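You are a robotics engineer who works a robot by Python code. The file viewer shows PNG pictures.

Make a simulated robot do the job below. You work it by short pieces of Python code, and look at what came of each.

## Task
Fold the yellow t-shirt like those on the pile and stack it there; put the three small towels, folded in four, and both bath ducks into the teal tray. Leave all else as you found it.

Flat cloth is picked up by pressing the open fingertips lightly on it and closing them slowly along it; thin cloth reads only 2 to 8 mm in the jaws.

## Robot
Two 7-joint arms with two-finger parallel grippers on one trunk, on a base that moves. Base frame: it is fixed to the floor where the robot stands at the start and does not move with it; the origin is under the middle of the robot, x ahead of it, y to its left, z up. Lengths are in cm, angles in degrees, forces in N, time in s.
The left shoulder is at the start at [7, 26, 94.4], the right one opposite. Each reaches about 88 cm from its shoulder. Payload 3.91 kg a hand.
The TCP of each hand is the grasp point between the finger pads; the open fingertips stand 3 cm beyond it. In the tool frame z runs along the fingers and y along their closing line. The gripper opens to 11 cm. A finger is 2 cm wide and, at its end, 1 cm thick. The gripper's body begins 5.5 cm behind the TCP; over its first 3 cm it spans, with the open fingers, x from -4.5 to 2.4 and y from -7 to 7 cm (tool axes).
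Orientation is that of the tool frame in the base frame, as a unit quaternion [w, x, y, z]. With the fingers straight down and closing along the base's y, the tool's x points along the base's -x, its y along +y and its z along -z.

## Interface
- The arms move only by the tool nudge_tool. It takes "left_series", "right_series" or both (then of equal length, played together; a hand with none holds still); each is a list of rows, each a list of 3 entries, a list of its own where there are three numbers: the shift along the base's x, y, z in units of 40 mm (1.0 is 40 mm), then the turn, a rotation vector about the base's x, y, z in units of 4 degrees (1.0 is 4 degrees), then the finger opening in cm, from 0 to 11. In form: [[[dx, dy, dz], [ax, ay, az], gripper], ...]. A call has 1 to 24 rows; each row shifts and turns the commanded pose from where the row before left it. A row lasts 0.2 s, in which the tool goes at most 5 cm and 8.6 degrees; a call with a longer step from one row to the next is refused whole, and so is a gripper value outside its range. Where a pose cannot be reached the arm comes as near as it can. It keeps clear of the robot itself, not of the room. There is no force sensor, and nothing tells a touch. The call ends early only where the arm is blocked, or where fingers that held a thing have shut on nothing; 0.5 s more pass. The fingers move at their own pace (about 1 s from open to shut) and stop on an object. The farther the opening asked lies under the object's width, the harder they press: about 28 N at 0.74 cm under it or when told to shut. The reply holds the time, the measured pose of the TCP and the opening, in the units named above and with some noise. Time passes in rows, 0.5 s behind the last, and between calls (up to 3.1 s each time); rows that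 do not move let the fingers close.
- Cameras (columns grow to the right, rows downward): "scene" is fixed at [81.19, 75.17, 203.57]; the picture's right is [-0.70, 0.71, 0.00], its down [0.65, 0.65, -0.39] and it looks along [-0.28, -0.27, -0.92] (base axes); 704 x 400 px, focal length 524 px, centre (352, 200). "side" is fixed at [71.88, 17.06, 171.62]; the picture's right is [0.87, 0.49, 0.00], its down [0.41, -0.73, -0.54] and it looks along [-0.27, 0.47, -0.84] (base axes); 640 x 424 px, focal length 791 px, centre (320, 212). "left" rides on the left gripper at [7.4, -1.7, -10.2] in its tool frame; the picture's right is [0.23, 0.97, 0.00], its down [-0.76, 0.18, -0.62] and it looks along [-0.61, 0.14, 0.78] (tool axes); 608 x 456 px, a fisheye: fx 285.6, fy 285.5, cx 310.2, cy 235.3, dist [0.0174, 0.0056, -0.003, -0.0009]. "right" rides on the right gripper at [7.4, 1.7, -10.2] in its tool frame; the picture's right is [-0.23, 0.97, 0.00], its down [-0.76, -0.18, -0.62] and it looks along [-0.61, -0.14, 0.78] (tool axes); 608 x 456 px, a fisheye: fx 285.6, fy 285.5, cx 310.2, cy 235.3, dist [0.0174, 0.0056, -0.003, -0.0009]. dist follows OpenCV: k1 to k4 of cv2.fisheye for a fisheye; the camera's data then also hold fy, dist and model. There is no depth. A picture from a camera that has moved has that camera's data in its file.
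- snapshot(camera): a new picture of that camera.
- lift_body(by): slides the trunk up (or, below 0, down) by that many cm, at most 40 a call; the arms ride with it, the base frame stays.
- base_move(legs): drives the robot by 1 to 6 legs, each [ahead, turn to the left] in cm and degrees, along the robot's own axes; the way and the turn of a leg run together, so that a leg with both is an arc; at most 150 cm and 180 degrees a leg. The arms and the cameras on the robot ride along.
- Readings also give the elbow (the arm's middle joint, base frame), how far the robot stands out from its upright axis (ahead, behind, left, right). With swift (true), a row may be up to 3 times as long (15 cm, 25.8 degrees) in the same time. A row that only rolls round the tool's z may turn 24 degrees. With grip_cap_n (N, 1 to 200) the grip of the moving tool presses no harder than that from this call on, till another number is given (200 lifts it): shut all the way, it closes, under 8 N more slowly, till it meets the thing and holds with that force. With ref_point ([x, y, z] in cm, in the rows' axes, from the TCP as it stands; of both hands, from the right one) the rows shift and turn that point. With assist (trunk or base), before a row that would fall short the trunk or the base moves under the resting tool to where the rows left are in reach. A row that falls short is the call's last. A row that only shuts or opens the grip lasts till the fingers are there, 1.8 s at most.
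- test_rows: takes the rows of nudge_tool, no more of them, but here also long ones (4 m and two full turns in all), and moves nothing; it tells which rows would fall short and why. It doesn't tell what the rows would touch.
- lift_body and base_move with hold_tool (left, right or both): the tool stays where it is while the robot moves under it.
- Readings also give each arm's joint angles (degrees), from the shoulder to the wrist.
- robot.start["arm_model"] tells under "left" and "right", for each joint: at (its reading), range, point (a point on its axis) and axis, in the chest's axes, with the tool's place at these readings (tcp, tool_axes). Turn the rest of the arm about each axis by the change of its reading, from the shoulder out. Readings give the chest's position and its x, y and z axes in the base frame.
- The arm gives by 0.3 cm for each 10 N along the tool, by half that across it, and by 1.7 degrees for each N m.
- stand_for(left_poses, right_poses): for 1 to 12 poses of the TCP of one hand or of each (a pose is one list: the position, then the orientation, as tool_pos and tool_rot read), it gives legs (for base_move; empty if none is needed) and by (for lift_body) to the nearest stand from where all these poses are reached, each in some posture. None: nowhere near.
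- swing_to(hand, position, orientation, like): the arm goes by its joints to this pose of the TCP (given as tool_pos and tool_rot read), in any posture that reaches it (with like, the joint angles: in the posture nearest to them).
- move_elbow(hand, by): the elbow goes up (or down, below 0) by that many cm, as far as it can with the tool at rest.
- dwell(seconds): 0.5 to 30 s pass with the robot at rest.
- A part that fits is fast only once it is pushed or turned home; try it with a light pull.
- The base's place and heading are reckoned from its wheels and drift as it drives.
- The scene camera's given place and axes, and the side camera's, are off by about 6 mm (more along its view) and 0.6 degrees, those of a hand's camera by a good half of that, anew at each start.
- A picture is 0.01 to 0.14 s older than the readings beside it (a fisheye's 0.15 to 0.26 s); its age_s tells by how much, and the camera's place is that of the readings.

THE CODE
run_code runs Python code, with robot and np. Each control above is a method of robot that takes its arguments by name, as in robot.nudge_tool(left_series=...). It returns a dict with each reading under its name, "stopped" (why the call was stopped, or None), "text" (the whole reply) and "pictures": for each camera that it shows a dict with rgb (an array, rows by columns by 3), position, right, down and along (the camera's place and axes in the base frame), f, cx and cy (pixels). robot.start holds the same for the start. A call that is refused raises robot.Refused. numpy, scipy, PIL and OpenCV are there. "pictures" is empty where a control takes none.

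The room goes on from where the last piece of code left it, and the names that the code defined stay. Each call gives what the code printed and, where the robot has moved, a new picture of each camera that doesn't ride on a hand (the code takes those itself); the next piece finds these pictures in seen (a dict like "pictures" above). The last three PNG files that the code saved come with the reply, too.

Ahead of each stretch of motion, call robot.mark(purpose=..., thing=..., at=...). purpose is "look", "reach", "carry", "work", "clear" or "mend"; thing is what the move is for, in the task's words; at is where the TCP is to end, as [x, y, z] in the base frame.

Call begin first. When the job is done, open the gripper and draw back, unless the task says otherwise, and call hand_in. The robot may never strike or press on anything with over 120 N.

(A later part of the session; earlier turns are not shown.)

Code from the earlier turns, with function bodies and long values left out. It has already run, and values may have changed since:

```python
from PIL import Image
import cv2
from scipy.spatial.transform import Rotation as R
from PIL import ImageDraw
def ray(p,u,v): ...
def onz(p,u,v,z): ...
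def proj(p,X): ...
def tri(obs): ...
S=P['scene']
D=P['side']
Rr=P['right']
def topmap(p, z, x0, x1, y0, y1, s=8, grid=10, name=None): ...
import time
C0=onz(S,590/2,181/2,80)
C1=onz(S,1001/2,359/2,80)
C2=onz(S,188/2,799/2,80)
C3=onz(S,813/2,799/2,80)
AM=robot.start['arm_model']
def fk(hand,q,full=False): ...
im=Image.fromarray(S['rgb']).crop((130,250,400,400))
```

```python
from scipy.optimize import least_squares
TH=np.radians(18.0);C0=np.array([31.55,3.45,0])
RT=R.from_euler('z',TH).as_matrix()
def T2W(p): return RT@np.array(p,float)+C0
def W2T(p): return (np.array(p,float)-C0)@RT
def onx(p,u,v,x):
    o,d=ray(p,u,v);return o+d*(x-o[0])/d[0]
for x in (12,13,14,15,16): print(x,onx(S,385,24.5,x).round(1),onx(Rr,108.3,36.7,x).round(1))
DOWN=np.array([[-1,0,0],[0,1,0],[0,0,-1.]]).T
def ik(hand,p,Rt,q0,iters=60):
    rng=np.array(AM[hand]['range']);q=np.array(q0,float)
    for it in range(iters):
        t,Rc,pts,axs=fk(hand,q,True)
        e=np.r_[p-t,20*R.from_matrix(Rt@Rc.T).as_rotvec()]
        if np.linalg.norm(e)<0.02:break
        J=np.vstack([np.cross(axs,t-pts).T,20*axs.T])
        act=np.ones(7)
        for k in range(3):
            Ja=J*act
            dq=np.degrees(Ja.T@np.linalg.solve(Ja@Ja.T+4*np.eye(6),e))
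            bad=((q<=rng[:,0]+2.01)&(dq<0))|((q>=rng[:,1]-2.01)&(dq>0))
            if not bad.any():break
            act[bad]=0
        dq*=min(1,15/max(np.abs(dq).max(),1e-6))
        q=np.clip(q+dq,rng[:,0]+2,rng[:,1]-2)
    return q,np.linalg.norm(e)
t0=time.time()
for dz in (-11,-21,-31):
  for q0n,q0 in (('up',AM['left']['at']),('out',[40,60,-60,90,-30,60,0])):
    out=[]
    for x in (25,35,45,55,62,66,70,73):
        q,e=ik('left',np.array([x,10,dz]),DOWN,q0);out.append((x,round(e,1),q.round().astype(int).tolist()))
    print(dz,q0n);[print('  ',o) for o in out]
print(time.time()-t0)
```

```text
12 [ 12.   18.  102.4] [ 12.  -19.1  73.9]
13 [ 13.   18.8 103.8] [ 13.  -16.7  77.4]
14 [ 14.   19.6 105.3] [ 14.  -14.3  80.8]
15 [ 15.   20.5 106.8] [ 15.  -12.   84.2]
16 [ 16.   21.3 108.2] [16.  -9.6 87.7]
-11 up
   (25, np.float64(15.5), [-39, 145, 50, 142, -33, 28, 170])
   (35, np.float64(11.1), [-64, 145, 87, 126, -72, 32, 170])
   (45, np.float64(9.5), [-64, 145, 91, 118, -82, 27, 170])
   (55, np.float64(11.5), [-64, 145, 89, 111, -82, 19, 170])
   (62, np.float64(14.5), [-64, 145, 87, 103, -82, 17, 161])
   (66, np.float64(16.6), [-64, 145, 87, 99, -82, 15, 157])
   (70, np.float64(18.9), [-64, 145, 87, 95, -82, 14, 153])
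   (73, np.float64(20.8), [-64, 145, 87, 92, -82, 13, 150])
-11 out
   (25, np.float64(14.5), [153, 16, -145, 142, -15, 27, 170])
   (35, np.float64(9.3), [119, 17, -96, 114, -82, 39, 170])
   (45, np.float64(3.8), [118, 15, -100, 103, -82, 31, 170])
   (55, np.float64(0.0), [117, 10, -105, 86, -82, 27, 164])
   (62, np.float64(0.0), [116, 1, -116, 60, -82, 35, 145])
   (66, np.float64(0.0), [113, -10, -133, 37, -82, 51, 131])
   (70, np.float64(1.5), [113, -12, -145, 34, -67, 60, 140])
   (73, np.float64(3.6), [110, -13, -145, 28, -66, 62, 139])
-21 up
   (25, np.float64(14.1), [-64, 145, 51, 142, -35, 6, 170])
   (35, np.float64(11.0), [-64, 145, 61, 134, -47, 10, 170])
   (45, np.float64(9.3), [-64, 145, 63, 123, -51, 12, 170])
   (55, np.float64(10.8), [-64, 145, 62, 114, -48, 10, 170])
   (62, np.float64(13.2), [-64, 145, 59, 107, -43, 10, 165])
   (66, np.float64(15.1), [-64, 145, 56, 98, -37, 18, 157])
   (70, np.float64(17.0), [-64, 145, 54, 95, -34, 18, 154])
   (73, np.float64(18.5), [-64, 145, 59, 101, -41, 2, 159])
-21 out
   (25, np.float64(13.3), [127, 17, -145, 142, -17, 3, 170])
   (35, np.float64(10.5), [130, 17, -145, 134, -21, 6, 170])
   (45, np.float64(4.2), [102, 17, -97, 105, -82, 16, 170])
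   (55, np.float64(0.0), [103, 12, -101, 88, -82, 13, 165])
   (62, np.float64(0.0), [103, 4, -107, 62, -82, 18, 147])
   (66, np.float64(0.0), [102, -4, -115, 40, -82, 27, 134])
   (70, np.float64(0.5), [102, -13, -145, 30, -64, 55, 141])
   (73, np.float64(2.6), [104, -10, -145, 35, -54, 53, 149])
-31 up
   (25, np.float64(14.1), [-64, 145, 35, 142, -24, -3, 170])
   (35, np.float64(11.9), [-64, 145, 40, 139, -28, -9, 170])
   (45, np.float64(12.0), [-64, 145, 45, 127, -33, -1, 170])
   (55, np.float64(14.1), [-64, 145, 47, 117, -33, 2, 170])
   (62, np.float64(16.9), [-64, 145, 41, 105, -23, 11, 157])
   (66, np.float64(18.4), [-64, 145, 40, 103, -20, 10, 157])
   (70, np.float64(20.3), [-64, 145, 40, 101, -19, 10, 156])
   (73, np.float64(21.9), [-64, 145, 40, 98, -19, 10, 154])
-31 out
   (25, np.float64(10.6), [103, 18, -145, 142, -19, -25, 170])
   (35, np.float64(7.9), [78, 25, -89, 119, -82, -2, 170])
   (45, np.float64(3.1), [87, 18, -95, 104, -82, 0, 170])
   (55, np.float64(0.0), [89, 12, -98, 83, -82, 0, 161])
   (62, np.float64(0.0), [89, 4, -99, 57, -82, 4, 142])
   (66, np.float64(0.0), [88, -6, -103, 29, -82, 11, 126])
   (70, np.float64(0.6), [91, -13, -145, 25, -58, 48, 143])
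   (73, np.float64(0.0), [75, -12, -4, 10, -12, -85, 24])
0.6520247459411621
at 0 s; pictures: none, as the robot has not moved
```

```python
def snap(c,n=3):
    rs=[robot.snapshot(camera=c) for _ in range(n)]
    p=dict(rs[-1]['pictures'][c])
    p['rgb']=np.mean([r['pictures'][c]['rgb'].astype(float) for r in rs],0).round().astype(np.uint8)
    for k in('position','right','down','along'):
        p[k]=np.mean([r['pictures'][c][k] for r in rs],0)
    p['r']={k:v for k,v in rs[-1].items() if k not in('pictures','text')}
    return p
P0={c:snap(c,4) for c in ['scene','side','left','right']}
print(P0['left']['r'])
def q2R(q): return R.from_quat([q[1],q[2],q[3],q[0]]).as_matrix()
def R2q(M):
    q=R.from_matrix(M).as_quat();return [float(q[3]),float(q[0]),float(q[1]),float(q[2])]
def crop(p,box,s,pts=None,name=None,ticks=10):
    im=Image.fromarray(p['rgb']).crop(box);im=im.resize((im.width*s,im.height*s),Image.BICUBIC)
    d=ImageDraw.Draw(im)
    if ticks:
        for u in range(-(-box[0]//ticks)*ticks,box[2],ticks):
            x=(u-box[0]+.5)*s;d.line([x,0,x,6],fill='red');d.text((x+2,6),str(u),fill='red')
        for v in range(-(-box[1]//ticks)*ticks,box[3],ticks):
            y=(v-box[1]+.5)*s;d.line([0,y,6,y],fill='red');d.text((8,y-5),str(v),fill='red')
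    if pts is not None:
        for u,v in pts:
            x=(u-box[0]+.5)*s;y=(v-box[1]+.5)*s;d.ellipse([x-2,y-2,x+2,y+2],fill='red')
    if name: im.save(name)
    return im
def tips(r,h):
    w=r[h+'_width']/2;Rt=q2R(r[h+'_tool_rot']);t=np.array(r[h+'_tool_pos'])
    return np.array([t+Rt@np.array([x,s*(w+y),3]) for s in(-1,1) for x in(-1,1) for y in(0,1)])
r0=P0['left']['r']
def hcat(ims,name):
    W=sum(i.width for i in ims);H=max(i.height for i in ims);o=Image.new('RGB',(W,H));x=0
    for i in ims:o.paste(i,(x,0));x+=i.width
    o.save(name)
hcat([crop(P0['left'],(160,140,240,240),7,proj(P0['left'],tips(r0,'left'))),crop(P0['left'],(380,180,460,280),7,proj(P0['left'],tips(r0,'left')))],'m1.png')
hcat([crop(P0['right'],(160,180,240,280),7,proj(P0['right'],tips(r0,'right'))),crop(P0['right'],(395,140,475,240),7,proj(P0['right'],tips(r0,'right')))],'m2.png')
hcat([crop(P0['scene'],(300,30,430,200),4,proj(P0['scene'],np.r_[tips(r0,'left'),tips(r0,'right')])),crop(P0['side'],(70,220,210,390),4,proj(P0['side'],tips(r0,'left')))],'m3.png')
```

```text
{'stopped': None, 'taken': ''}
Traceback (most recent call last):
  File "code7", line 36, in <module>
    hcat([crop(P0['left'],(160,140,240,240),7,proj(P0['left'],tips(r0,'left'))),crop(P0['left'],(380,180,460,280),7,proj(P0['left'],tips(r0,'left')))],'m1.png')
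                                                              ~~~~^^^^^^^^^^^
  File "code7", line 29, in tips
    w=r[h+'_width']/2;Rt=q2R(r[h+'_tool_rot']);t=np.array(r[h+'_tool_pos'])
      ~^^^^^^^^^^^^
KeyError: 'left_width'
at 0 s; pictures: none, as the robot has not moved
```

```python
r0=robot.start
hcat([crop(P0['left'],(160,140,240,240),7,proj(P0['left'],tips(r0,'left'))),crop(P0['left'],(380,180,460,280),7,proj(P0['left'],tips(r0,'left')))],'m1.png')
hcat([crop(P0['right'],(160,180,240,280),7,proj(P0['right'],tips(r0,'right'))),crop(P0['right'],(395,140,475,240),7,proj(P0['right'],tips(r0,'right')))],'m2.png')
hcat([crop(P0['scene'],(300,30,430,200),4,proj(P0['scene'],np.r_[tips(r0,'left'),tips(r0,'right')])),crop(P0['side'],(70,220,210,390),4,proj(P0['side'],tips(r0,'left')))],'m3.png')
```

```text
at 0 s; pictures: m1.png, m2.png, m3.png
```

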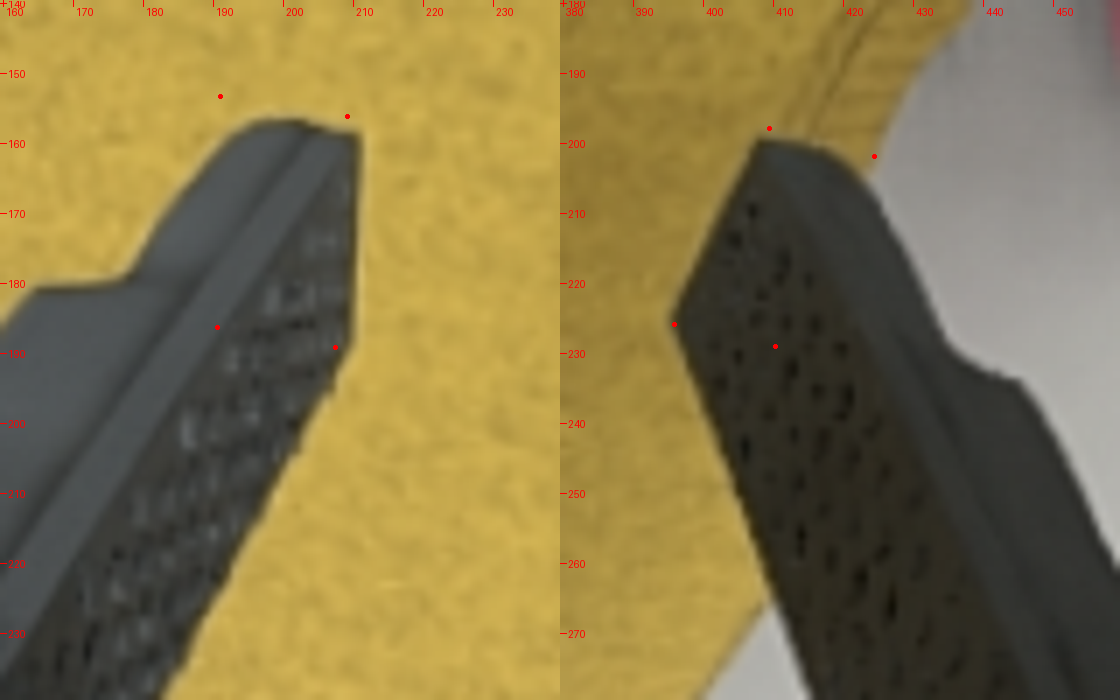

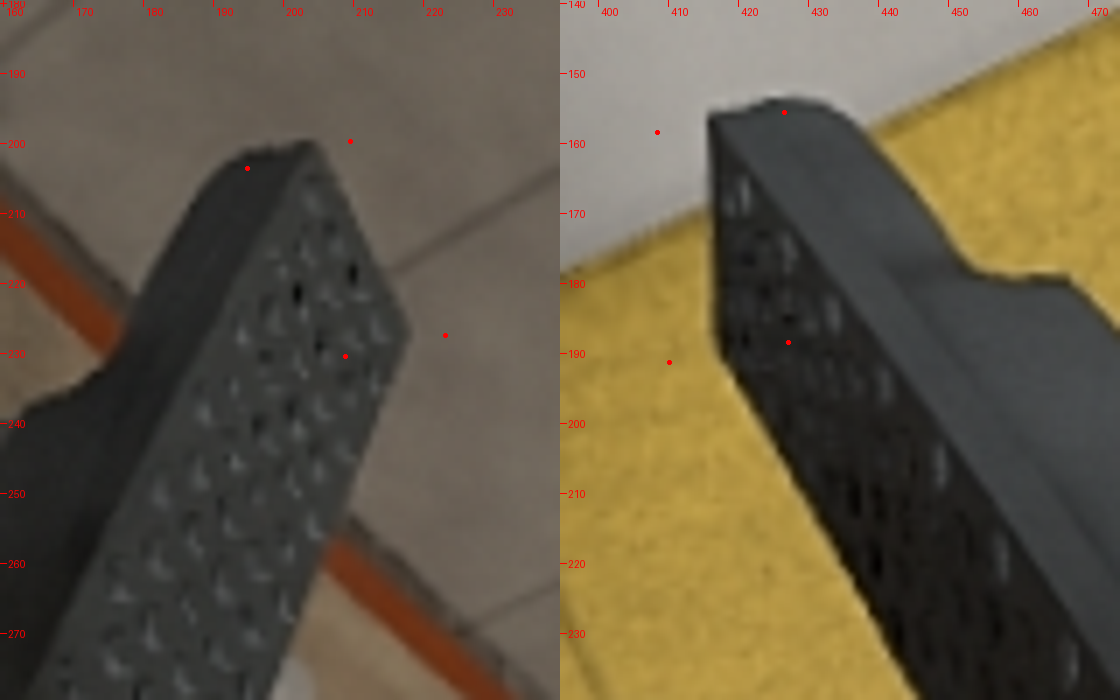

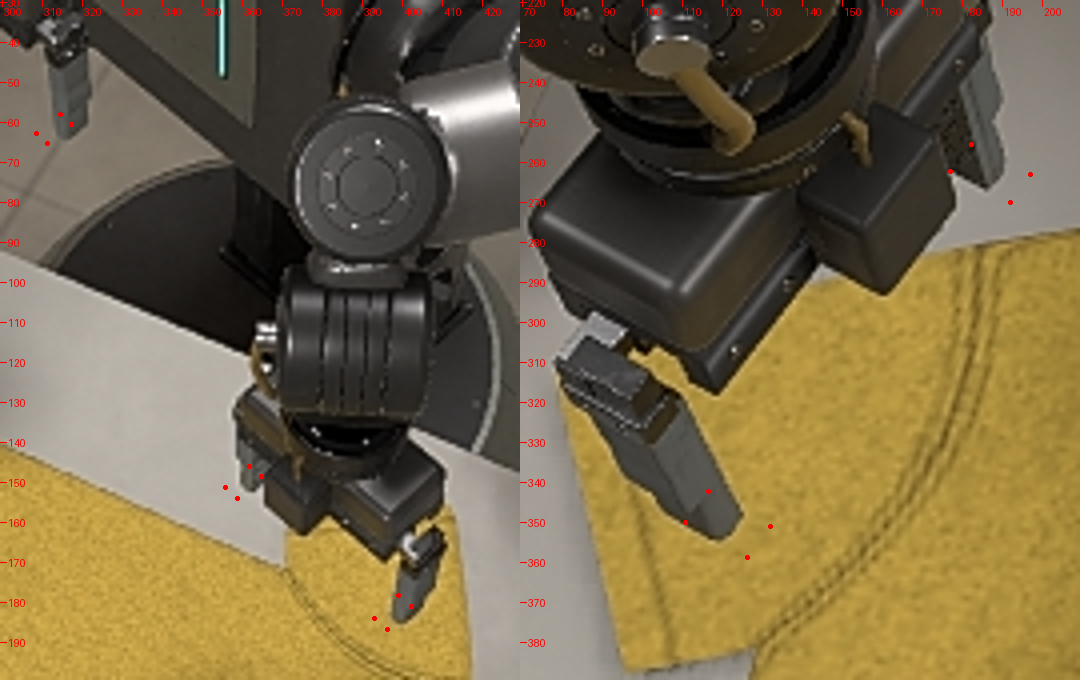

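```python
feat={'hemL':{'scene':(284.5,134),'left':(66.5,142.5),'right':(366.5,194.5)},
'pitL':{'scene':(371,171.5),'side':(128.5,383.5),'left':(260,89),'right':(530,116)},
'cuffL':{'side':(97,388.5),'left':(238,56),'right':(518,96.5)},
'colL':{'scene':(418.5,239),'side':(258,266),'left':(439,179)},
'colR':{'scene':(401,277),'side':(338,280)},
'tipR':{'scene':(322.5,333.5),'side':(487,390)},
'C0':{'scene':(295,90.5),'right':(281.5,121.5)},
'shL':{'scene':(417.5,203),'side':(187,281.5),'left':(411,105)},
'shR':{'scene':(370,301),'side':(398,319)},
'hemR':{'scene':(219,237)},'C1':{'scene':(500,179.5)},'cuffR':{'scene':(297.5,294.5)},'pitR':{'scene':(309,284)},'tipL':{'right':(556,37)}}
def tiles(items,name,h=10,s=10,cols=6):
    W=(2*h)*s;rows=-(-len(items)//cols);o=Image.new('RGB',(W*cols,W*rows))
    for i,(lab,p,(u,v)) in enumerate(items):
        M=np.array([[1/s,0,u-h+.5/s],[0,1/s,v-h+.5/s]])
        im=Image.fromarray(cv2.warpAffine(p['rgb'],M,(W,W),flags=cv2.INTER_CUBIC|cv2.WARP_INVERSE_MAP))
        d=ImageDraw.Draw(im);c=h*s;d.ellipse([c-2,c-2,c+2,c+2],fill='red');d.text((3,3),'%s %.1f %.1f'%(lab,u,v),fill='blue');d.rectangle([0,0,W,W],outline='black')
        o.paste(im,((i%cols)*W,(i//cols)*W))
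    o.save(name)
tiles([(k+' '+c,P0[c],uv) for k,v in feat.items() for c,uv in v.items()],'m1.png')
```

```text
at 0 s; pictures: m1.png
```

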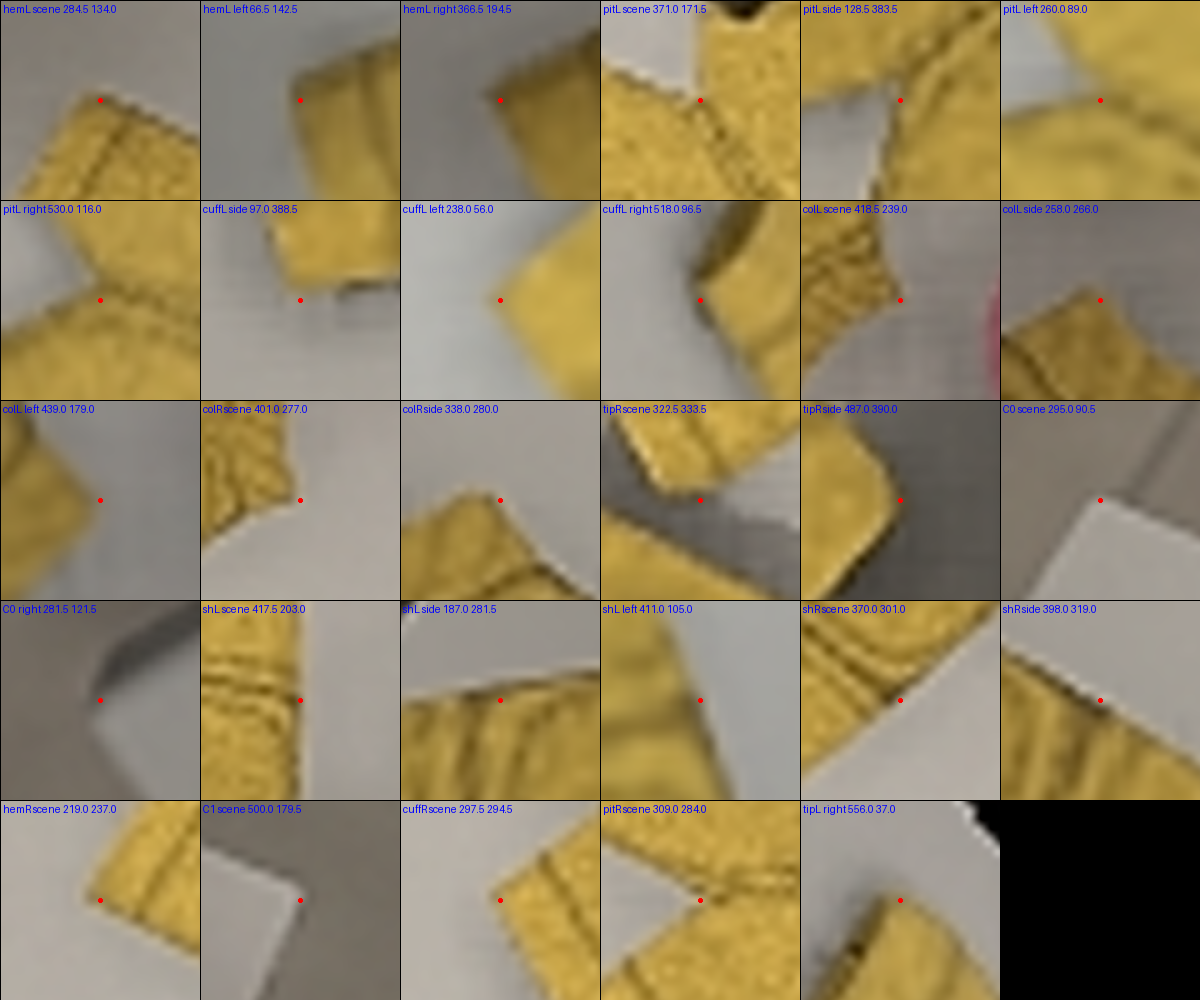

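```python
adj={'hemL':{'scene':(-.6,-1),'left':(-1,-.8),'right':(-1.4,0)},'pitL':{'scene':(-.5,-.2),'side':(0,-2.3),'left':(0,-.7),'right':(0,-1.5)},
'cuffL':{'side':(-1,-.7),'left':(-1.2,0),'right':(-.3,-.5)},'colL':{'scene':(0,0),'side':(-.7,-1.5),'left':(0,.8)},'colR':{'scene':(-.4,-.2),'side':(-1.5,-1.2)},
'tipR':{'scene':(-1.8,-.6),'side':(-.3,-1)},'C0':{'scene':(0,-.7),'right':(-1,1.3)},'shL':{'scene':(0,0),'side':(-.3,-1),'left':(0,1.5)},'shR':{'scene':(-.6,0),'side':(0,1)},
'hemR':{'scene':(-1.5,0)},'C1':{'scene':(.6,-.9)},'cuffR':{'scene':(-1,-.3)},'pitR':{'scene':(1,0)},'tipL':{'right':(-.6,-1)}}
F={k:{c:np.add(uv,adj[k][c]) for c,uv in v.items()} for k,v in feat.items()}
def corr(p,e):
    # e: position offset (cam axes, cm), rotation (cam axes, deg)
    q=dict(p);A=np.stack([p['right'],p['down'],p['along']],1)
    q['position']=p['position']+A@e[:3];B=A@R.from_rotvec(np.radians(e[3:])).as_matrix()
    q['right'],q['down'],q['along']=B.T;return q
cams=['scene','side','left','right']
def tp(h,v): return np.array(r0[h+'_tool_pos'])+q2R(r0[h+'_tool_rot'])@np.array(v,float)
def fing(a,zt):
    return [('left',tp('left',[a,-5.5,zt]),(211.2,158.3)),('left',tp('left',[-a,-5.5,zt]),(210,188.5)),('left',tp('left',[a,5.5,zt]),(407.8,199)),('left',tp('left',[-a,5.5,zt]),(395,225)),
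    ('right',tp('right',[a,-5.5,zt]),(204.3,199.3)),('right',tp('right',[-a,-5.5,zt]),(218.3,227)),('right',tp('right',[a,5.5,zt]),(415.5,155.5)),('right',tp('right',[-a,5.5,zt]),(416.5,189)),
    ('scene',tp('left',[-a,6.0,zt]),(399,184.5)),('scene',tp('right',[-a,6.0,zt]),(316,63.5)),('side',tp('left',[-a,-6.0,zt]),(122,361.5)),('side',tp('left',[-a,6.0,zt]),(188,264.5))]
names=list(F)
def res(x):
    E=x[:24].reshape(4,6);zs=x[24];a=x[25];XY=x[26:].reshape(-1,2);Q={c:corr(P0[c],E[i]) for i,c in enumerate(cams)};o=[]
    for i,k in enumerate(names):
        X=np.r_[XY[i],zs-(0.35 if k in('C0','C1') else 0)]
        for c,uv in F[k].items(): o+=list((proj(Q[c],X)-uv)/0.6)
    for c,X,uv in fing(a,3): o+=list((proj(Q[c],X)-uv)/(0.8 if c in('left','right') else 1.5))
    for i in range(4):
        s=1 if i<2 else .6;o+=list(E[i,:3]/(np.array([.5,.5,.9])*s))+list(E[i,3:]/(.5*s))
    return np.array(o)
x0=np.r_[np.zeros(24),80,1,np.ravel([onz(P0[list(F[k])[0]],*list(F[k].values())[0],80)[:2] for k in names])]
sol=least_squares(res,x0);x=sol.x
cov=np.linalg.inv(sol.jac.T@sol.jac)
print(x[:24].reshape(4,6).round(2),x[24:26],np.sqrt(np.diag(cov))[24:28],np.sqrt(np.mean(sol.fun**2)))
CE={c:x[:24].reshape(4,6)[i] for i,c in enumerate(cams)}
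FW={k:np.r_[x[26:].reshape(-1,2)[i],x[24]] for i,k in enumerate(names)}
for k in names: print(k,FW[k].round(2),W2T(FW[k]).round(2))
Sc=corr(P0['scene'],CE['scene']);print(W2T(onz(Sc,94,399.5,x[24]-.35)),W2T(onz(Sc,406.5,399.5,x[24]-.35)))
```

```text
[[-0.08  0.05  0.08 -0.02 -0.35 -0.33]
 [ 0.41 -0.82  0.26 -0.55  0.06 -0.44]
 [ 0.    0.02 -0.34 -0.06 -0.09  0.19]
 [-0.13 -0.01  0.9   0.14  0.38 -0.04]] [80.4059482   0.95141838] [0.13506739 0.0175134  0.1144846  0.10009702] 0.7208442039227724
hemL [44.05 10.97 80.41] [14.21  3.29 80.41]
pitL [35.64 35.74 80.41] [13.86 29.45 80.41]
cuffL [32.86 33.13 80.41] [10.42 27.82 80.41]
colL [40.55 56.93 80.41] [25.09 48.08 80.41]
colR [50.59 60.32 80.41] [35.68 48.21 80.41]
tipR [73.37 56.38 80.41] [56.13 37.41 80.41]
C0 [32.36  2.61 80.41] [ 0.51 -1.05 80.41]
shL [33.79 50.37 80.41] [16.63 43.93 80.41]
shR [60.11 59.11 80.41] [44.36 44.12 80.41]
hemR [75.46 21.44 80.41] [47.32  3.55 80.41]
C1 [13.12 60.81 80.41] [ 0.2  60.24 80.41]
cuffR [71.25 45.82 80.41] [50.85 28.03 80.41]
pitR [67.3  46.28 80.41] [47.24 29.69 80.41]
tipL [24.54 39.96 80.41] [ 4.61 36.89 80.41]
[91.57149242 -0.24910206 80.0559482 ] [60.12173563 61.06477588 80.0559482 ]
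at 0 s; pictures: none, as the robot has not moved
```

```python
TH=np.radians(18.45);C0=np.array([32.36,2.61,0]);RT=R.from_euler('z',TH).as_matrix()
for k in names: print(k,W2T(FW[k]).round(2))
def toT(p,drift=None):
    # camera dict -> table frame
    q=dict(p);q['position']=W2T(p['position'])
    for k in('right','down','along'): q[k]=np.array(p[k])@RT
    return q
ST=toT(corr(P0['scene'],CE['scene']));DT=toT(corr(P0['side'],CE['side']));RT0=toT(corr(P0['right'],CE['right']))
a=topmap(ST,83,50,90,20,60,s=15,grid=5);b=topmap(DT,83,50,90,20,60,s=15,grid=5)
Image.fromarray(np.hstack([a,b])).save('m1.png')
hcat([crop(P0['scene'],(230,310,360,400),5),crop(P0['side'],(480,310,640,424),4)],'m2.png')
```

```text
hemL [13.74  4.23 80.41]
pitL [13.59 30.39 80.41]
cuffL [10.14 28.79 80.41]
colL [24.96 48.93 80.41]
colR [35.55 48.98 80.41]
tipR [55.92 38.03 80.41]
C0 [ 0.   -0.   80.41]
shL [16.47 44.86 80.41]
shR [44.21 44.82 80.41]
hemR [46.84  4.23 80.41]
C1 [ 0.17 61.29 80.41]
cuffR [50.56 28.68 80.41]
pitR [46.97 30.37 80.41]
tipL [ 4.4  37.9  80.41]
at 0 s; pictures: m1.png, m2.png
```

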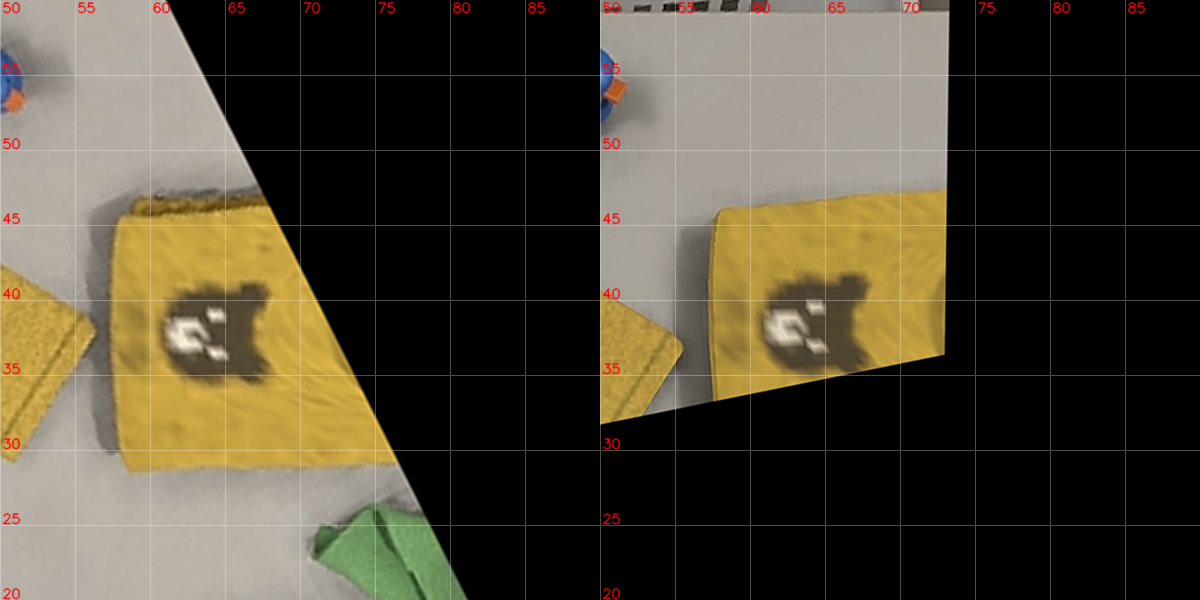

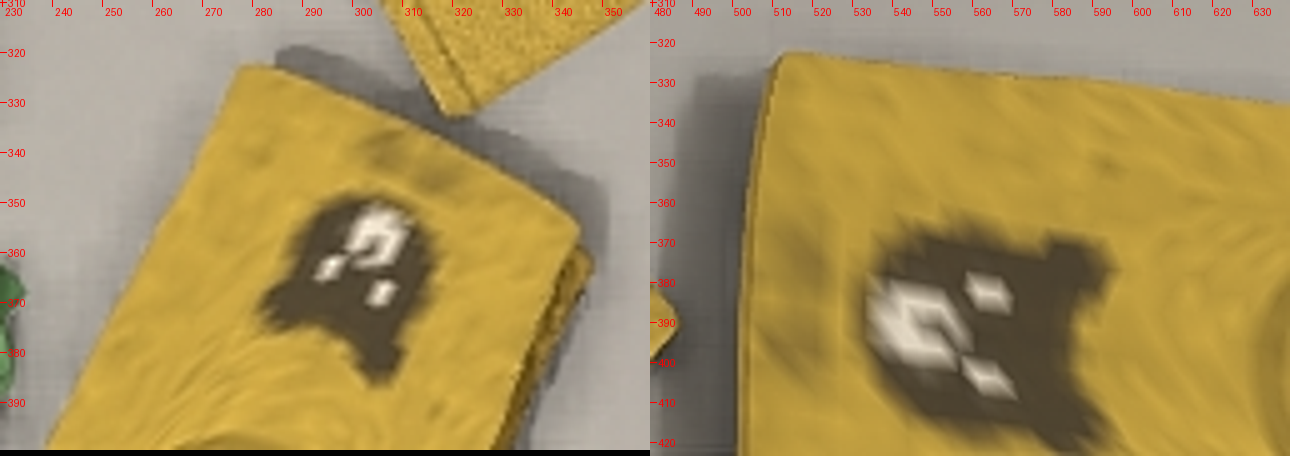

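```python
def ori(yaw,tilt=0,tdir=0):
    # yaw: direction of tool -x (deg); tilt: fingers lean (point) toward direction tdir (deg)
    M=R.from_euler('z',yaw,degrees=True).as_matrix()@DOWN
    a=np.radians(tdir);ax=np.array([np.sin(a),-np.cos(a),0])
    return R.from_rotvec(ax*np.radians(tilt)).as_matrix()@M
def toChest(stand,p,M):
    u,v,h,z=stand;Rz=R.from_euler('z',h,degrees=True).as_matrix()
    return (np.array(p)-[u,v,z])@Rz,Rz.T@M
def margin(hand,q):
    rng=np.array(AM[hand]['range']);m=np.minimum(q-rng[:,0],rng[:,1]-q);return m
def ikc(hand,p,Rt,q0,iters=40,k0=1):
    # IK with null-space push away from limits
    rng=np.array(AM[hand]['range']);q=np.array(q0,float)
    for it in range(iters):
        t,Rc,pts,axs=fk(hand,q,True)
        e=np.r_[p-t,20*R.from_matrix(Rt@Rc.T).as_rotvec()]
        J=np.vstack([np.cross(axs,t-pts).T,20*axs.T])
        Ji=J.T@np.linalg.inv(J@J.T+1*np.eye(6))
        g=np.exp(-(q-rng[:,0])/12)-np.exp(-(rng[:,1]-q)/12)
        n=np.linalg.svd(J)[2][-1]
        dq=np.degrees(Ji@e)+(k0*10*n*(n@g) if it<iters-4 else 0)
        dq*=min(1,15/max(np.abs(dq).max(),1e-6))
        q=np.clip(q+dq,rng[:,0],rng[:,1])
    t,Rc=fk(hand,q);e=np.r_[p-t,20*R.from_matrix(Rt@Rc.T).as_rotvec()]
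    return q,np.linalg.norm(e)
SEEDS={'down':[40,15,0,70,0,-90,0],'out':[50,60,-50,80,-50,-40,60],'up':[130,30,-130,80,-30,70,150],'up2':[130,30,-130,80,-30,70,-150],'out2':[50,60,-50,80,-50,-40,-60]}
def mirror(q): return np.array(q)*[1,1,1,1,1,1,1]
def track(hand,stand,poses,q0,verbose=True):
    q=np.array(q0,float);out=[]
    for p,M in poses:
        pc,Mc=toChest(stand,p,M);q,e=ikc(hand,pc,Mc,q)
        el=fk(hand,q,True)[2][3];out.append((q.copy(),e,margin(hand,q).min(),el))
        if verbose: print('    ',pc.round(),'e %.1f m %.0f'%(e,margin(hand,q).min()),q.round().astype(int).tolist(),'elbow',(el+[0,0,stand[3]]).round())
    return out
for h in('left','right'):
    t,Rt,pts,axs=fk(h,[50,60,-50,80,-50,-40,60],True);print(h,t.round(),pts[3].round(),Rt.T.round(2).tolist())
for zc in (110,125,135):
  st=(-22,8,10,zc);print('=====',zc)
  for yaw in (90,-90):
    for h,poses in (('left',[((5,37.5,83),ori(yaw)),((21,37.5,97),ori(yaw,10,180)),((39,37.5,84),ori(yaw,30,180))]),('right',[((15,5,83),ori(yaw)),((29,5,84),ori(yaw,30,180))])):
        for sn in('down','out','up','up2'):
            o=track(h,st,poses,SEEDS[sn],False)
            if max(a[1] for a in o)<.3: print(h,yaw,sn,[round(a[2]) for a in o],o[0][0].round().astype(int).tolist(),o[-1][0].round().astype(int).tolist(),[(a[3]+[0,0,zc]).round().tolist() for a in (o[0],o[-1])])
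```

```text
left [ 63.  58. -33.] [ 24.  58. -12.] [[-0.78, 0.45, -0.43], [0.22, 0.84, 0.49], [0.58, 0.29, -0.76]]
right [ 63. -58. -33.] [ 24. -58. -12.] [[-0.78, -0.45, -0.43], [-0.22, 0.84, -0.49], [0.58, -0.29, -0.76]]
===== 110
right 90 out [12, 19] [110, 8, -117, 132, -59, 0, 129] [106, 8, -128, 80, -62, 51, 81] [[43.0, -28.0, 122.0], [44.0, -29.0, 118.0]]
right 90 up [12, 19] [112, 6, -120, 132, -55, 0, 129] [106, 7, -128, 80, -62, 51, 81] [[43.0, -27.0, 123.0], [44.0, -29.0, 118.0]]
right -90 up2 [12, 19] [112, 7, -119, 132, -56, 0, -51] [106, 7, -128, 80, -62, 51, -99] [[43.0, -28.0, 123.0], [44.0, -29.0, 118.0]]
===== 125
right 90 out [21, 19] [86, 7, -122, 118, -63, -18, 117] [86, 3, -128, 63, -63, 42, 71] [[45.0, -28.0, 120.0], [45.0, -26.0, 121.0]]
right 90 up [23, 19] [87, 7, -123, 118, -61, -18, 117] [86, 3, -128, 63, -63, 42, 71] [[45.0, -28.0, 121.0], [45.0, -26.0, 121.0]]
right -90 up2 [23, 19] [87, 7, -123, 118, -61, -18, -63] [86, 3, -128, 63, -63, 42, -109] [[45.0, -28.0, 121.0], [45.0, -26.0, 121.0]]
===== 135
right 90 out [21, 10] [68, 10, -117, 102, -63, -27, 100] [72, -5, -137, 38, -61, 48, 60] [[41.0, -30.0, 120.0], [42.0, -20.0, 122.0]]
right 90 up [24, 10] [71, 9, -122, 102, -60, -26, 102] [72, -5, -137, 38, -61, 48, 60] [[42.0, -29.0, 121.0], [42.0, -20.0, 122.0]]
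right -90 up2 [24, 10] [70, 9, -121, 102, -60, -26, -78] [72, -5, -137, 38, -61, 48, -119] [[42.0, -29.0, 121.0], [42.0, -20.0, 122.0]]
at 0 s; pictures: none, as the robot has not moved
```

```python
print(W2T([0,0,0]))
crop(P0['right'],(340,50,390,90),14,name='m1.png')
print([W2T(onz(corr(P0['right'],CE['right']),*uv,0)).round(1) for uv in[(354,75),(362,66),(374,65)]])
rs=np.random.default_rng(0)
def best(h,st,poses,nseed=8):
    res=[]
    for sn,s in SEEDS.items():
        o=track(h,st,poses,s,False)
        if max(a[1] for a in o)<.3: res.append((min(a[2] for a in o),sn,o))
    return sorted(res,key=lambda a:-a[0])
for zc in (104,114,124):
 for st in[(-21,12,5,zc),(-21,16,0,zc)]:
  print('=====',st)
  for yaw in (90,-90):
    for h,poses in (('left',[((5,37.5,83),ori(yaw)),((21,37.5,97),ori(yaw,5,180)),((38,37.5,84),ori(yaw,15,180))]),('right',[((15,5,83),ori(yaw)),((29,5,84),ori(yaw,15,180))])):
        for m,sn,o in best(h,st,poses)[:2]:
            print(h,yaw,sn,[round(a[2]) for a in o],o[0][0].round().astype(int).tolist(),o[-1][0].round().astype(int).tolist(),[(a[3]+[0,0,zc]).round().tolist() for a in (o[0],o[-1])])
```

```text
[-31.52270718   7.76534815   0.        ]
[array([13.2, 15.8,  0. ]), array([11.5, 20.2,  0. ]), array([13.3, 24.5,  0. ])]
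===== (-21, 12, 5, 104)
right 90 up [8, 23] [123, 8, -118, 136, -52, 8, 127] [116, 11, -124, 96, -60, 38, 89] [[39.0, -29.0, 123.0], [42.0, -30.0, 119.0]]
right 90 out [8, 24] [119, 10, -113, 136, -58, 9, 127] [116, 11, -123, 96, -60, 38, 89] [[41.0, -30.0, 121.0], [42.0, -30.0, 119.0]]
right -90 up2 [8, 24] [122, 9, -117, 136, -53, 8, -53] [116, 11, -123, 96, -60, 38, -91] [[40.0, -29.0, 123.0], [42.0, -30.0, 119.0]]
right -90 out2 [8, 24] [119, 10, -113, 136, -58, 9, -53] [116, 11, -123, 96, -60, 38, -91] [[41.0, -30.0, 121.0], [42.0, -30.0, 119.0]]
===== (-21, 16, 0, 104)
right 90 up [9, 22] [123, 10, -119, 135, -52, 9, 119] [116, 8, -125, 93, -61, 39, 82] [[39.0, -30.0, 123.0], [42.0, -29.0, 119.0]]
right 90 out [9, 23] [119, 12, -114, 135, -58, 9, 120] [116, 8, -124, 93, -61, 39, 82] [[40.0, -31.0, 121.0], [42.0, -29.0, 119.0]]
right -90 up2 [9, 22] [122, 11, -117, 135, -54, 9, -61] [116, 8, -125, 93, -61, 39, -98] [[40.0, -30.0, 123.0], [42.0, -29.0, 119.0]]
right -90 out2 [9, 23] [119, 12, -114, 135, -58, 9, -60] [116, 8, -124, 93, -61, 39, -98] [[40.0, -31.0, 121.0], [42.0, -29.0, 119.0]]
===== (-21, 12, 5, 114)
right 90 out2 [13, 24] [103, 8, -119, 131, -61, -7, 123] [103, 10, -123, 92, -60, 27, 86] [[44.0, -28.0, 121.0], [44.0, -30.0, 121.0]]
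right 90 out [13, 24] [104, 7, -119, 131, -60, -7, 123] [103, 10, -123, 92, -60, 27, 86] [[44.0, -28.0, 122.0], [44.0, -30.0, 121.0]]
right -90 out2 [13, 24] [104, 7, -119, 131, -60, -7, -57] [103, 10, -123, 92, -60, 27, -94] [[44.0, -28.0, 122.0], [44.0, -30.0, 121.0]]
right -90 up2 [13, 24] [105, 7, -121, 131, -58, -7, -57] [103, 10, -123, 92, -60, 27, -94] [[44.0, -28.0, 122.0], [44.0, -30.0, 121.0]]
===== (-21, 16, 0, 114)
right 90 out2 [13, 23] [103, 10, -119, 131, -61, -7, 116] [103, 8, -124, 89, -61, 28, 80] [[44.0, -30.0, 121.0], [44.0, -29.0, 121.0]]
right 90 out [13, 23] [104, 9, -120, 131, -60, -7, 116] [103, 8, -124, 89, -61, 28, 80] [[44.0, -30.0, 121.0], [44.0, -29.0, 121.0]]
right -90 out2 [13, 23] [104, 9, -120, 131, -60, -7, -64] [103, 8, -124, 89, -61, 28, -100] [[44.0, -30.0, 121.0], [44.0, -29.0, 121.0]]
right -90 up2 [13, 23] [105, 9, -122, 131, -58, -7, -64] [103, 8, -124, 89, -61, 28, -100] [[44.0, -29.0, 122.0], [44.0, -29.0, 121.0]]
===== (-21, 12, 5, 124)
left 90 up2 [4, 22, 9] [84, 27, -129, 140, -64, -35, -78] [86, 0, -138, 40, -66, 42, -141] [[41.0, 41.0, 118.0], [45.0, 24.0, 119.0]]
left 90 out2 [4, 22, 9] [84, 27, -129, 140, -65, -35, -78] [86, 0, -138, 40, -66, 42, -141] [[41.0, 41.0, 118.0], [45.0, 24.0, 119.0]]
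right 90 up [23, 23] [88, 7, -124, 121, -61, -18, 114] [90, 9, -122, 82, -61, 19, 79] [[45.0, -28.0, 121.0], [45.0, -29.0, 122.0]]
right 90 out [21, 23] [87, 8, -122, 121, -63, -18, 114] [90, 9, -122, 82, -61, 18, 79] [[45.0, -29.0, 120.0], [45.0, -29.0, 122.0]]
left -90 up [4, 22, 10] [84, 27, -129, 140, -64, -35, 102] [86, 0, -137, 38, -67, 42, 37] [[41.0, 41.0, 118.0], [45.0, 24.0, 119.0]]
left -90 out [4, 22, 10] [84, 27, -129, 140, -65, -35, 102] [86, 0, -137, 38, -67, 42, 37] [[41.0, 41.0, 118.0], [45.0, 24.0, 119.0]]
right -90 up2 [23, 23] [88, 7, -124, 121, -61, -18, -66] [90, 9, -122, 82, -61, 19, -101] [[45.0, -28.0, 121.0], [45.0, -29.0, 122.0]]
right -90 out2 [22, 23] [87, 8, -122, 121, -62, -18, -66] [90, 9, -122, 82, -61, 19, -101] [[45.0, -29.0, 121.0], [45.0, -29.0, 122.0]]
===== (-21, 16, 0, 124)
left 90 up2 [1, 20, 16] [83, 20, -132, 143, -65, -38, -63] [88, 8, -131, 52, -66, 34, -133] [[43.0, 37.0, 118.0], [45.0, 29.0, 121.0]]
left 90 out2 [1, 20, 16] [83, 20, -132, 143, -65, -38, -63] [88, 8, -131, 52, -66, 34, -133] [[43.0, 37.0, 118.0], [45.0, 29.0, 121.0]]
right 90 up [23, 22] [88, 9, -124, 120, -60, -18, 107] [90, 7, -123, 79, -62, 20, 73] [[45.0, -29.0, 121.0], [45.0, -28.0, 122.0]]
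right 90 out [22, 22] [87, 10, -122, 120, -62, -18, 107] [90, 7, -123, 79, -62, 20, 73] [[45.0, -30.0, 121.0], [45.0, -28.0, 122.0]]
left -90 up [1, 20, 17] [83, 20, -132, 143, -65, -38, 117] [88, 8, -130, 52, -66, 33, 46] [[43.0, 37.0, 118.0], [45.0, 29.0, 121.0]]
left -90 out [1, 20, 17] [83, 20, -132, 143, -65, -38, 117] [88, 8, -130, 52, -66, 33, 46] [[43.0, 37.0, 118.0], [45.0, 29.0, 121.0]]
right -90 up2 [23, 22] [88, 9, -124, 120, -61, -18, -73] [90, 7, -123, 79, -62, 20, -107] [[45.0, -30.0, 121.0], [45.0, -28.0, 122.0]]
right -90 out2 [22, 22] [87, 10, -122, 120, -62, -18, -73] [90, 7, -123, 79, -62, 20, -107] [[45.0, -30.0, 121.0], [45.0, -28.0, 122.0]]
at 0 s; pictures: m1.png
```

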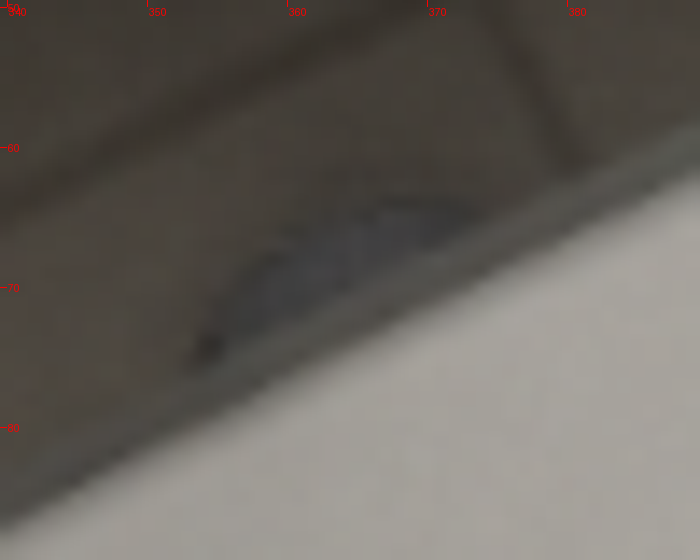

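```python
s0=[85,20,-125,110,-62,-10,90]
for zc in (126,132):
 for hd in (0,10,20):
  for d in (7,11,15):
    st=(-31.5+d*np.cos(np.radians(hd)),7.8+d*np.sin(np.radians(hd)),hd,zc);s=''
    for h,yaw,poses in (('left',-90,[((5,37.5,83),ori(-90)),((21,37.5,97),ori(-90,5,180)),((38,37.5,84),ori(-90,15,180))]),('right',90,[((15,5,83),ori(90)),((29,5,84),ori(90,15,180))])):
        o=track(h,st,poses,s0,False);s+=' %s %s e%.1f'%(h,[round(a[2]) for a in o],max(a[1] for a in o))
    print(np.round(st),s)
```

```text
[-24.   8.   0. 126.]  left [10, 19, 0] e2.1 right [22, 13] e0.0
[-20.   8.   0. 126.]  left [4, 19, 17] e0.0 right [20, 18] e0.0
[-16.   8.   0. 126.]  left [0, 11, 19] e0.9 right [18, 21] e0.0
[-25.   9.  10. 126.]  left [17, 22, 0] e18.7 right [23, 23] e0.0
[-21.  10.  10. 126.]  left [10, 22, 0] e6.1 right [22, 24] e0.0
[-17.  10.  10. 126.]  left [4, 21, 16] e0.0 right [18, 25] e0.0
[-25.  10.  20. 126.]  left [23, 23, 0] e21.3 right [21, 24] e0.0
[-21.  12.  20. 126.]  left [19, 24, 0] e20.7 right [14, 24] e0.0
[-17.  13.  20. 126.]  left [13, 24, 0] e12.4 right [8, 25] e0.0
[-24.   8.   0. 132.]  left [20, 20, 0] e10.0 right [22, 8] e0.0
[-20.   8.   0. 132.]  left [15, 20, 15] e0.0 right [21, 15] e0.0
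[-16.   8.   0. 132.]  left [11, 16, 20] e0.0 right [19, 19] e0.0
[-25.   9.  10. 132.]  left [24, 22, 0] e20.1 right [23, 23] e0.0
[-21.  10.  10. 132.]  left [21, 22, 0] e13.8 right [22, 24] e0.0
[-17.  10.  10. 132.]  left [15, 22, 7] e0.0 right [20, 25] e0.0
[-25.  10.  20. 132.]  left [24, 22, 0] e21.2 right [24, 25] e0.0
[-21.  12.  20. 132.]  left [22, 23, 0] e21.3 right [22, 26] e0.0
[-17.  13.  20. 132.]  left [21, 23, 0] e19.4 right [19, 26] e0.0
at 0 s; pictures: none, as the robot has not moved
```

```python
def evalop(st,op):
    s=''
    for h,poses in op:
        bestr=None
        for flip in (0,180):
            ps=[(p,ori(y+flip,t,td)) for p,y,t,td in poses]
            for j7 in (90,-90):
                o=track(h,st,ps,[85,20,-125,110,-62,-10,j7],False)
                sc=(-round(max(a[1] for a in o),1),round(min(a[2] for a in o)))
                if bestr is None or sc>bestr[0]: bestr=(sc,[round(a[2]) for a in o])
            break
        s+=' | %s e%.1f %s'%(h[0],-bestr[0][0],bestr[1])
    return s
foldR=[('left',[((46,5,83),90,0,0),((31.5,5,84),90,15,0)]),('right',[((55,37.5,83),90,0,0),((38,37.5,97),90,5,0),((22.5,37.5,84),90,15,0)])]
hem=[('left',[((23,5,83),0,0,0),((23,26,100),0,0,0),((23,47,85),0,10,-90)]),('right',[((37.5,5,83),180,0,0),((37.5,26,100),180,0,0),((37.5,47,85),180,10,-90)])]
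for zc in (124,132):
  for st in[(45,-20,115,zc),(45,-15,115,zc),(40,-20,110,zc),(40,-15,110,zc),(35,-20,110,zc),(35,-15,100,zc),(35,-10,100,zc),(30,-15,90,zc),(30,-10,90,zc),(40,-10,100,zc)]:
    print(st,'R',evalop(st,foldR),'   hem',evalop(st,hem))
```

```text
(45, -20, 115, 124) R  | l e5.0 [0, 0] | r e8.6 [3, 0, 0]    hem  | l e18.5 [19, 20, 0] | r e0.0 [12, 25, 16]
(45, -15, 115, 124) R  | l e6.1 [0, 0] | r e1.6 [0, 13, 0]    hem  | l e16.6 [10, 24, 0] | r e0.0 [2, 18, 23]
(40, -20, 110, 124) R  | l e6.8 [0, 0] | r e4.3 [9, 0, 0]    hem  | l e18.0 [17, 20, 0] | r e0.0 [12, 24, 15]
(40, -15, 110, 124) R  | l e8.8 [0, 11] | r e3.4 [0, 10, 0]    hem  | l e17.3 [9, 23, 0] | r e0.0 [0, 15, 22]
(35, -20, 110, 124) R  | l e9.3 [0, 0] | r e2.9 [14, 0, 4]    hem  | l e17.1 [13, 14, 0] | r e0.0 [5, 17, 20]
(35, -15, 100, 124) R  | l e9.8 [0, 10] | r e5.6 [10, 0, 0]    hem  | l e12.4 [7, 26, 0] | r e0.0 [4, 19, 20]
(35, -10, 100, 124) R  | l e12.1 [0, 3] | r e4.1 [0, 11, 0]    hem  | l e0.0 [1, 18, 7] | r e2.5 [0, 10, 23]
(30, -15, 90, 124) R  | l e10.4 [0, 8] | r e10.9 [0, 0, 0]    hem  | l e0.0 [6, 23, 4] | r e0.0 [6, 23, 5]
(30, -10, 90, 124) R  | l e12.9 [0, 0] | r e4.7 [13, 0, 0]    hem  | l e1.6 [0, 14, 19] | r e1.6 [0, 13, 20]
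(40, -10, 100, 124) R  | l e7.9 [0, 0] | r e12.0 [0, 0, 0]    hem  | l e2.9 [0, 15, 14] | r e2.9 [0, 18, 22]
(45, -20, 115, 132) R  | l e2.4 [0, 12] | r e14.3 [12, 0, 0]    hem  | l e20.4 [21, 19, 0] | r e0.0 [16, 24, 0]
(45, -15, 115, 132) R  | l e4.8 [0, 0] | r e6.3 [5, 0, 0]    hem  | l e19.5 [19, 23, 0] | r e0.0 [10, 23, 24]
(40, -20, 110, 132) R  | l e2.2 [0, 4] | r e11.2 [18, 0, 0]    hem  | l e19.9 [19, 19, 0] | r e1.0 [16, 24, 0]
(40, -15, 110, 132) R  | l e4.7 [0, 0] | r e5.1 [11, 0, 0]    hem  | l e19.5 [17, 22, 0] | r e0.0 [11, 20, 24]
(35, -20, 110, 132) R  | l e8.7 [0, 1] | r e2.3 [22, 0, 0]    hem  | l e18.6 [17, 13, 0] | r e0.0 [15, 22, 15]
(35, -15, 100, 132) R  | l e6.1 [0, 0] | r e8.2 [19, 0, 0]    hem  | l e19.7 [15, 24, 0] | r e0.0 [12, 23, 13]
(35, -10, 100, 132) R  | l e9.0 [0, 16] | r e6.0 [13, 0, 0]    hem  | l e3.8 [10, 23, 0] | r e0.0 [4, 15, 24]
(30, -15, 90, 132) R  | l e8.3 [0, 17] | r e12.3 [24, 2, 0]    hem  | l e9.5 [13, 24, 0] | r e9.0 [13, 24, 0]
(30, -10, 90, 132) R  | l e4.7 [0, 18] | r e10.0 [23, 0, 0]    hem  | l e0.0 [6, 18, 15] | r e0.0 [7, 18, 15]
(40, -10, 100, 132) R  | l e4.4 [0, 11] | r e13.8 [0, 10, 0]    hem  | l e0.0 [10, 19, 3] | r e0.0 [1, 21, 18]
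at 0 s; pictures: none, as the robot has not moved
```

```python
import copy
AM=copy.deepcopy(robot.start['arm_model'])
for h in AM: AM[h]['range'][6]=[-1000,1000]
def evalop(st,op,v=False):
    s=''
    for h,poses in op:
        ps=[(p,ori(y,t,td)) for p,y,t,td in poses]
        o=track(h,st,ps,[85,20,-125,110,-62,-10,0],v)
        s+=' | %s e%.1f %s'%(h[0],max(a[1] for a in o),[round(a[2]) for a in o])
    return s
for zc in (124,132):
  for st in[(45,-20,115,zc),(45,-15,115,zc),(40,-20,110,zc),(40,-15,110,zc),(35,-20,110,zc),(35,-15,100,zc),(30,-20,110,zc),(30,-15,110,zc),(30,-15,100,zc),(35,-15,120,zc),(-12,14,0,zc),(-15,14,0,zc)]:
    print(st,'R',evalop(st,foldR if st[2] else [('left',foldR[1][1]),('right',foldR[0][1])]))
```

```text
(45, -20, 115, 124) R  | l e4.7 [0, 19] | r e12.1 [25, 20, 0]
(45, -15, 115, 124) R  | l e6.0 [0, 11] | r e2.2 [24, 21, 0]
(40, -20, 110, 124) R  | l e7.7 [0, 19] | r e5.5 [25, 20, 0]
(40, -15, 110, 124) R  | l e8.7 [0, 11] | r e0.0 [25, 21, 2]
(35, -20, 110, 124) R  | l e13.4 [0, 15] | r e0.0 [25, 19, 9]
(35, -15, 100, 124) R  | l e9.7 [0, 10] | r e5.5 [25, 22, 0]
(30, -20, 110, 124) R  | l e19.8 [0, 7] | r e0.0 [25, 18, 14]
(30, -15, 110, 124) R  | l e20.2 [0, 4] | r e0.0 [24, 19, 16]
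(30, -15, 100, 124) R  | l e15.1 [0, 7] | r e0.0 [25, 21, 6]
(35, -15, 120, 124) R  | l e18.6 [0, 7] | r e0.0 [23, 18, 17]
(-12, 14, 0, 124) R  | l e0.0 [20, 21, 6] | r e0.0 [22, 21]
(-15, 14, 0, 124) R  | l e3.2 [0, 21, 11] | r e0.0 [21, 22]
(45, -20, 115, 132) R  | l e2.2 [0, 27] | r e22.1 [27, 20, 0]
(45, -15, 115, 132) R  | l e2.9 [0, 24] | r e10.5 [27, 21, 0]
(40, -20, 110, 132) R  | l e5.3 [0, 26] | r e17.4 [27, 20, 0]
(40, -15, 110, 132) R  | l e6.1 [0, 24] | r e3.6 [27, 21, 0]
(35, -20, 110, 132) R  | l e11.7 [0, 19] | r e2.5 [27, 20, 0]
(35, -15, 100, 132) R  | l e7.3 [0, 22] | r e7.8 [26, 21, 0]
(30, -20, 110, 132) R  | l e18.7 [0, 12] | r e0.0 [28, 20, 14]
(30, -15, 110, 132) R  | l e18.2 [0, 11] | r e0.0 [28, 20, 15]
(30, -15, 100, 132) R  | l e13.1 [0, 15] | r e0.0 [27, 21, 2]
(35, -15, 120, 132) R  | l e16.0 [0, 13] | r e0.0 [29, 19, 16]
(-12, 14, 0, 132) R  | l e1.4 [0, 22, 19] | r e0.0 [23, 21]
(-15, 14, 0, 132) R  | l e16.1 [0, 20, 23] | r e0.0 [17, 23]
at 0 s; pictures: none, as the robot has not moved
```

```python
AMF=AM
RD=dict(robot.start)
def upd(r,show=True):
    global RD
    RD=dict(RD);RD.update({k:v for k,v in r.items() if k not in('pictures',)})
    if show:
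        for h in('left','right'):
            p,M=pose(h);print(h,p.round(2),'yaw %.1f'%np.degrees(np.arctan2(-M[1,0],-M[0,0])),'z',M[:,2].round(2),'w',RD[h+'_width'],np.round(RD[h+'_joint angles']).astype(int).tolist())
        b=RD['robot x, y, heading'];print('t',RD['time'],'base',W2T([b[0],b[1],0])[:2].round(1),round(b[2]-np.degrees(TH),1),'chest z',RD['chest position'][2],'out',RD['stands out'],'stopped',r.get('stopped'))
    return r
def pose(h): return W2T(RD[h+'_tool_pos']),RT.T@q2R(RD[h+'_tool_rot'])
def mark(purpose,thing,atT): robot.mark(purpose=purpose,thing=thing,at=[round(float(a),1) for a in T2W(atT)])
def stand():
    b=RD['robot x, y, heading'];p=W2T([b[0],b[1],0]);return (p[0],p[1],b[2]-np.degrees(TH),RD['chest position'][2])
def swing(h,p,M,like=None):
    kw={} if like is None else {'like':[float(a) for a in like]}
    return upd(robot.swing_to(hand=h,position=[float(a) for a in T2W(p)],orientation=R2q(RT@M),**kw))
st=(-31.5,7.8,-18.45,130)
pL,ML=np.array([1.5,27.9,98]),ori(-108.45);pR,MR=np.array([-5,-15,98.]),ori(71.55)
qL=track('left',st,[(pL,ML)],[84,27,-129,130,-64,-35,102])[0][0];qR=track('right',st,[(pR,MR)],[88,7,-124,121,-61,-18,114])[0][0]
mark('reach','yellow t-shirt',pL)
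upd(robot.lift_body(by=35.6))
```

```text
[ 25.  30. -32.] e 10.6 m 0 [102, 40, -135, 144, -65, -29, 108] elbow [ 37.  49. 134.]
     [ 32. -13. -32.] e 0.0 m 6 [103, 9, -123, 138, -59, -13, 122] elbow [ 44. -29. 137.]
left [ 17.5   34.78 133.06] yaw -18.4 z [ 0.  0. -1.] w 10.99 [-8, 139, 27, 116, -75, 48, 139]
right [-8.0000e-02  3.9400e+00  1.3877e+02] yaw -18.3 z [ 0.  0. -1.] w 10.99 [154, -5, -94, 96, -65, 61, -157]
t 4.7 base [-31.5   7.8] -18.3 chest z 130.05 out [43.0, 28.0, 58.0, 32.0] stopped None
at 5 s; pictures: scene, side
```

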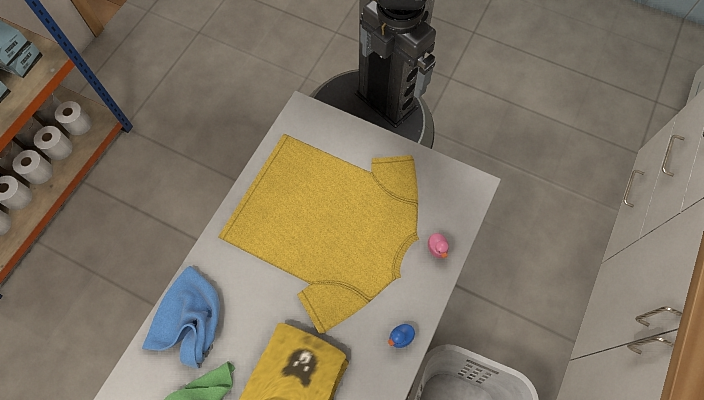

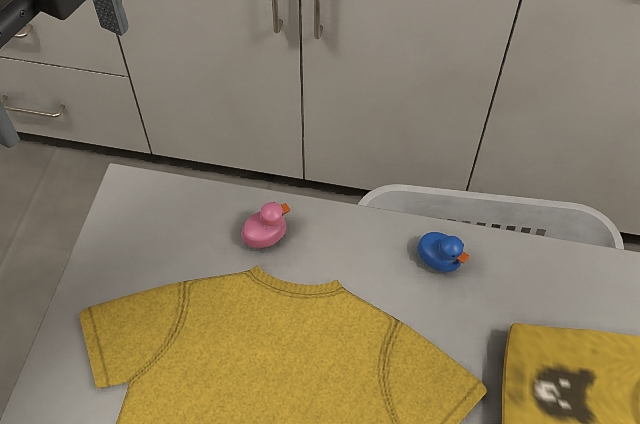

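```python
P1={c:snap(c,2) for c in cams}
def save2(p,name,s=2):
    im=Image.fromarray(p['rgb']);im.resize((int(im.width*s),int(im.height*s)),Image.LANCZOS).save(name)
save2(P1['left'],'m1.png');save2(P1['right'],'m2.png')
```

```text
at 5 s; pictures: m1.png, m2.png
```

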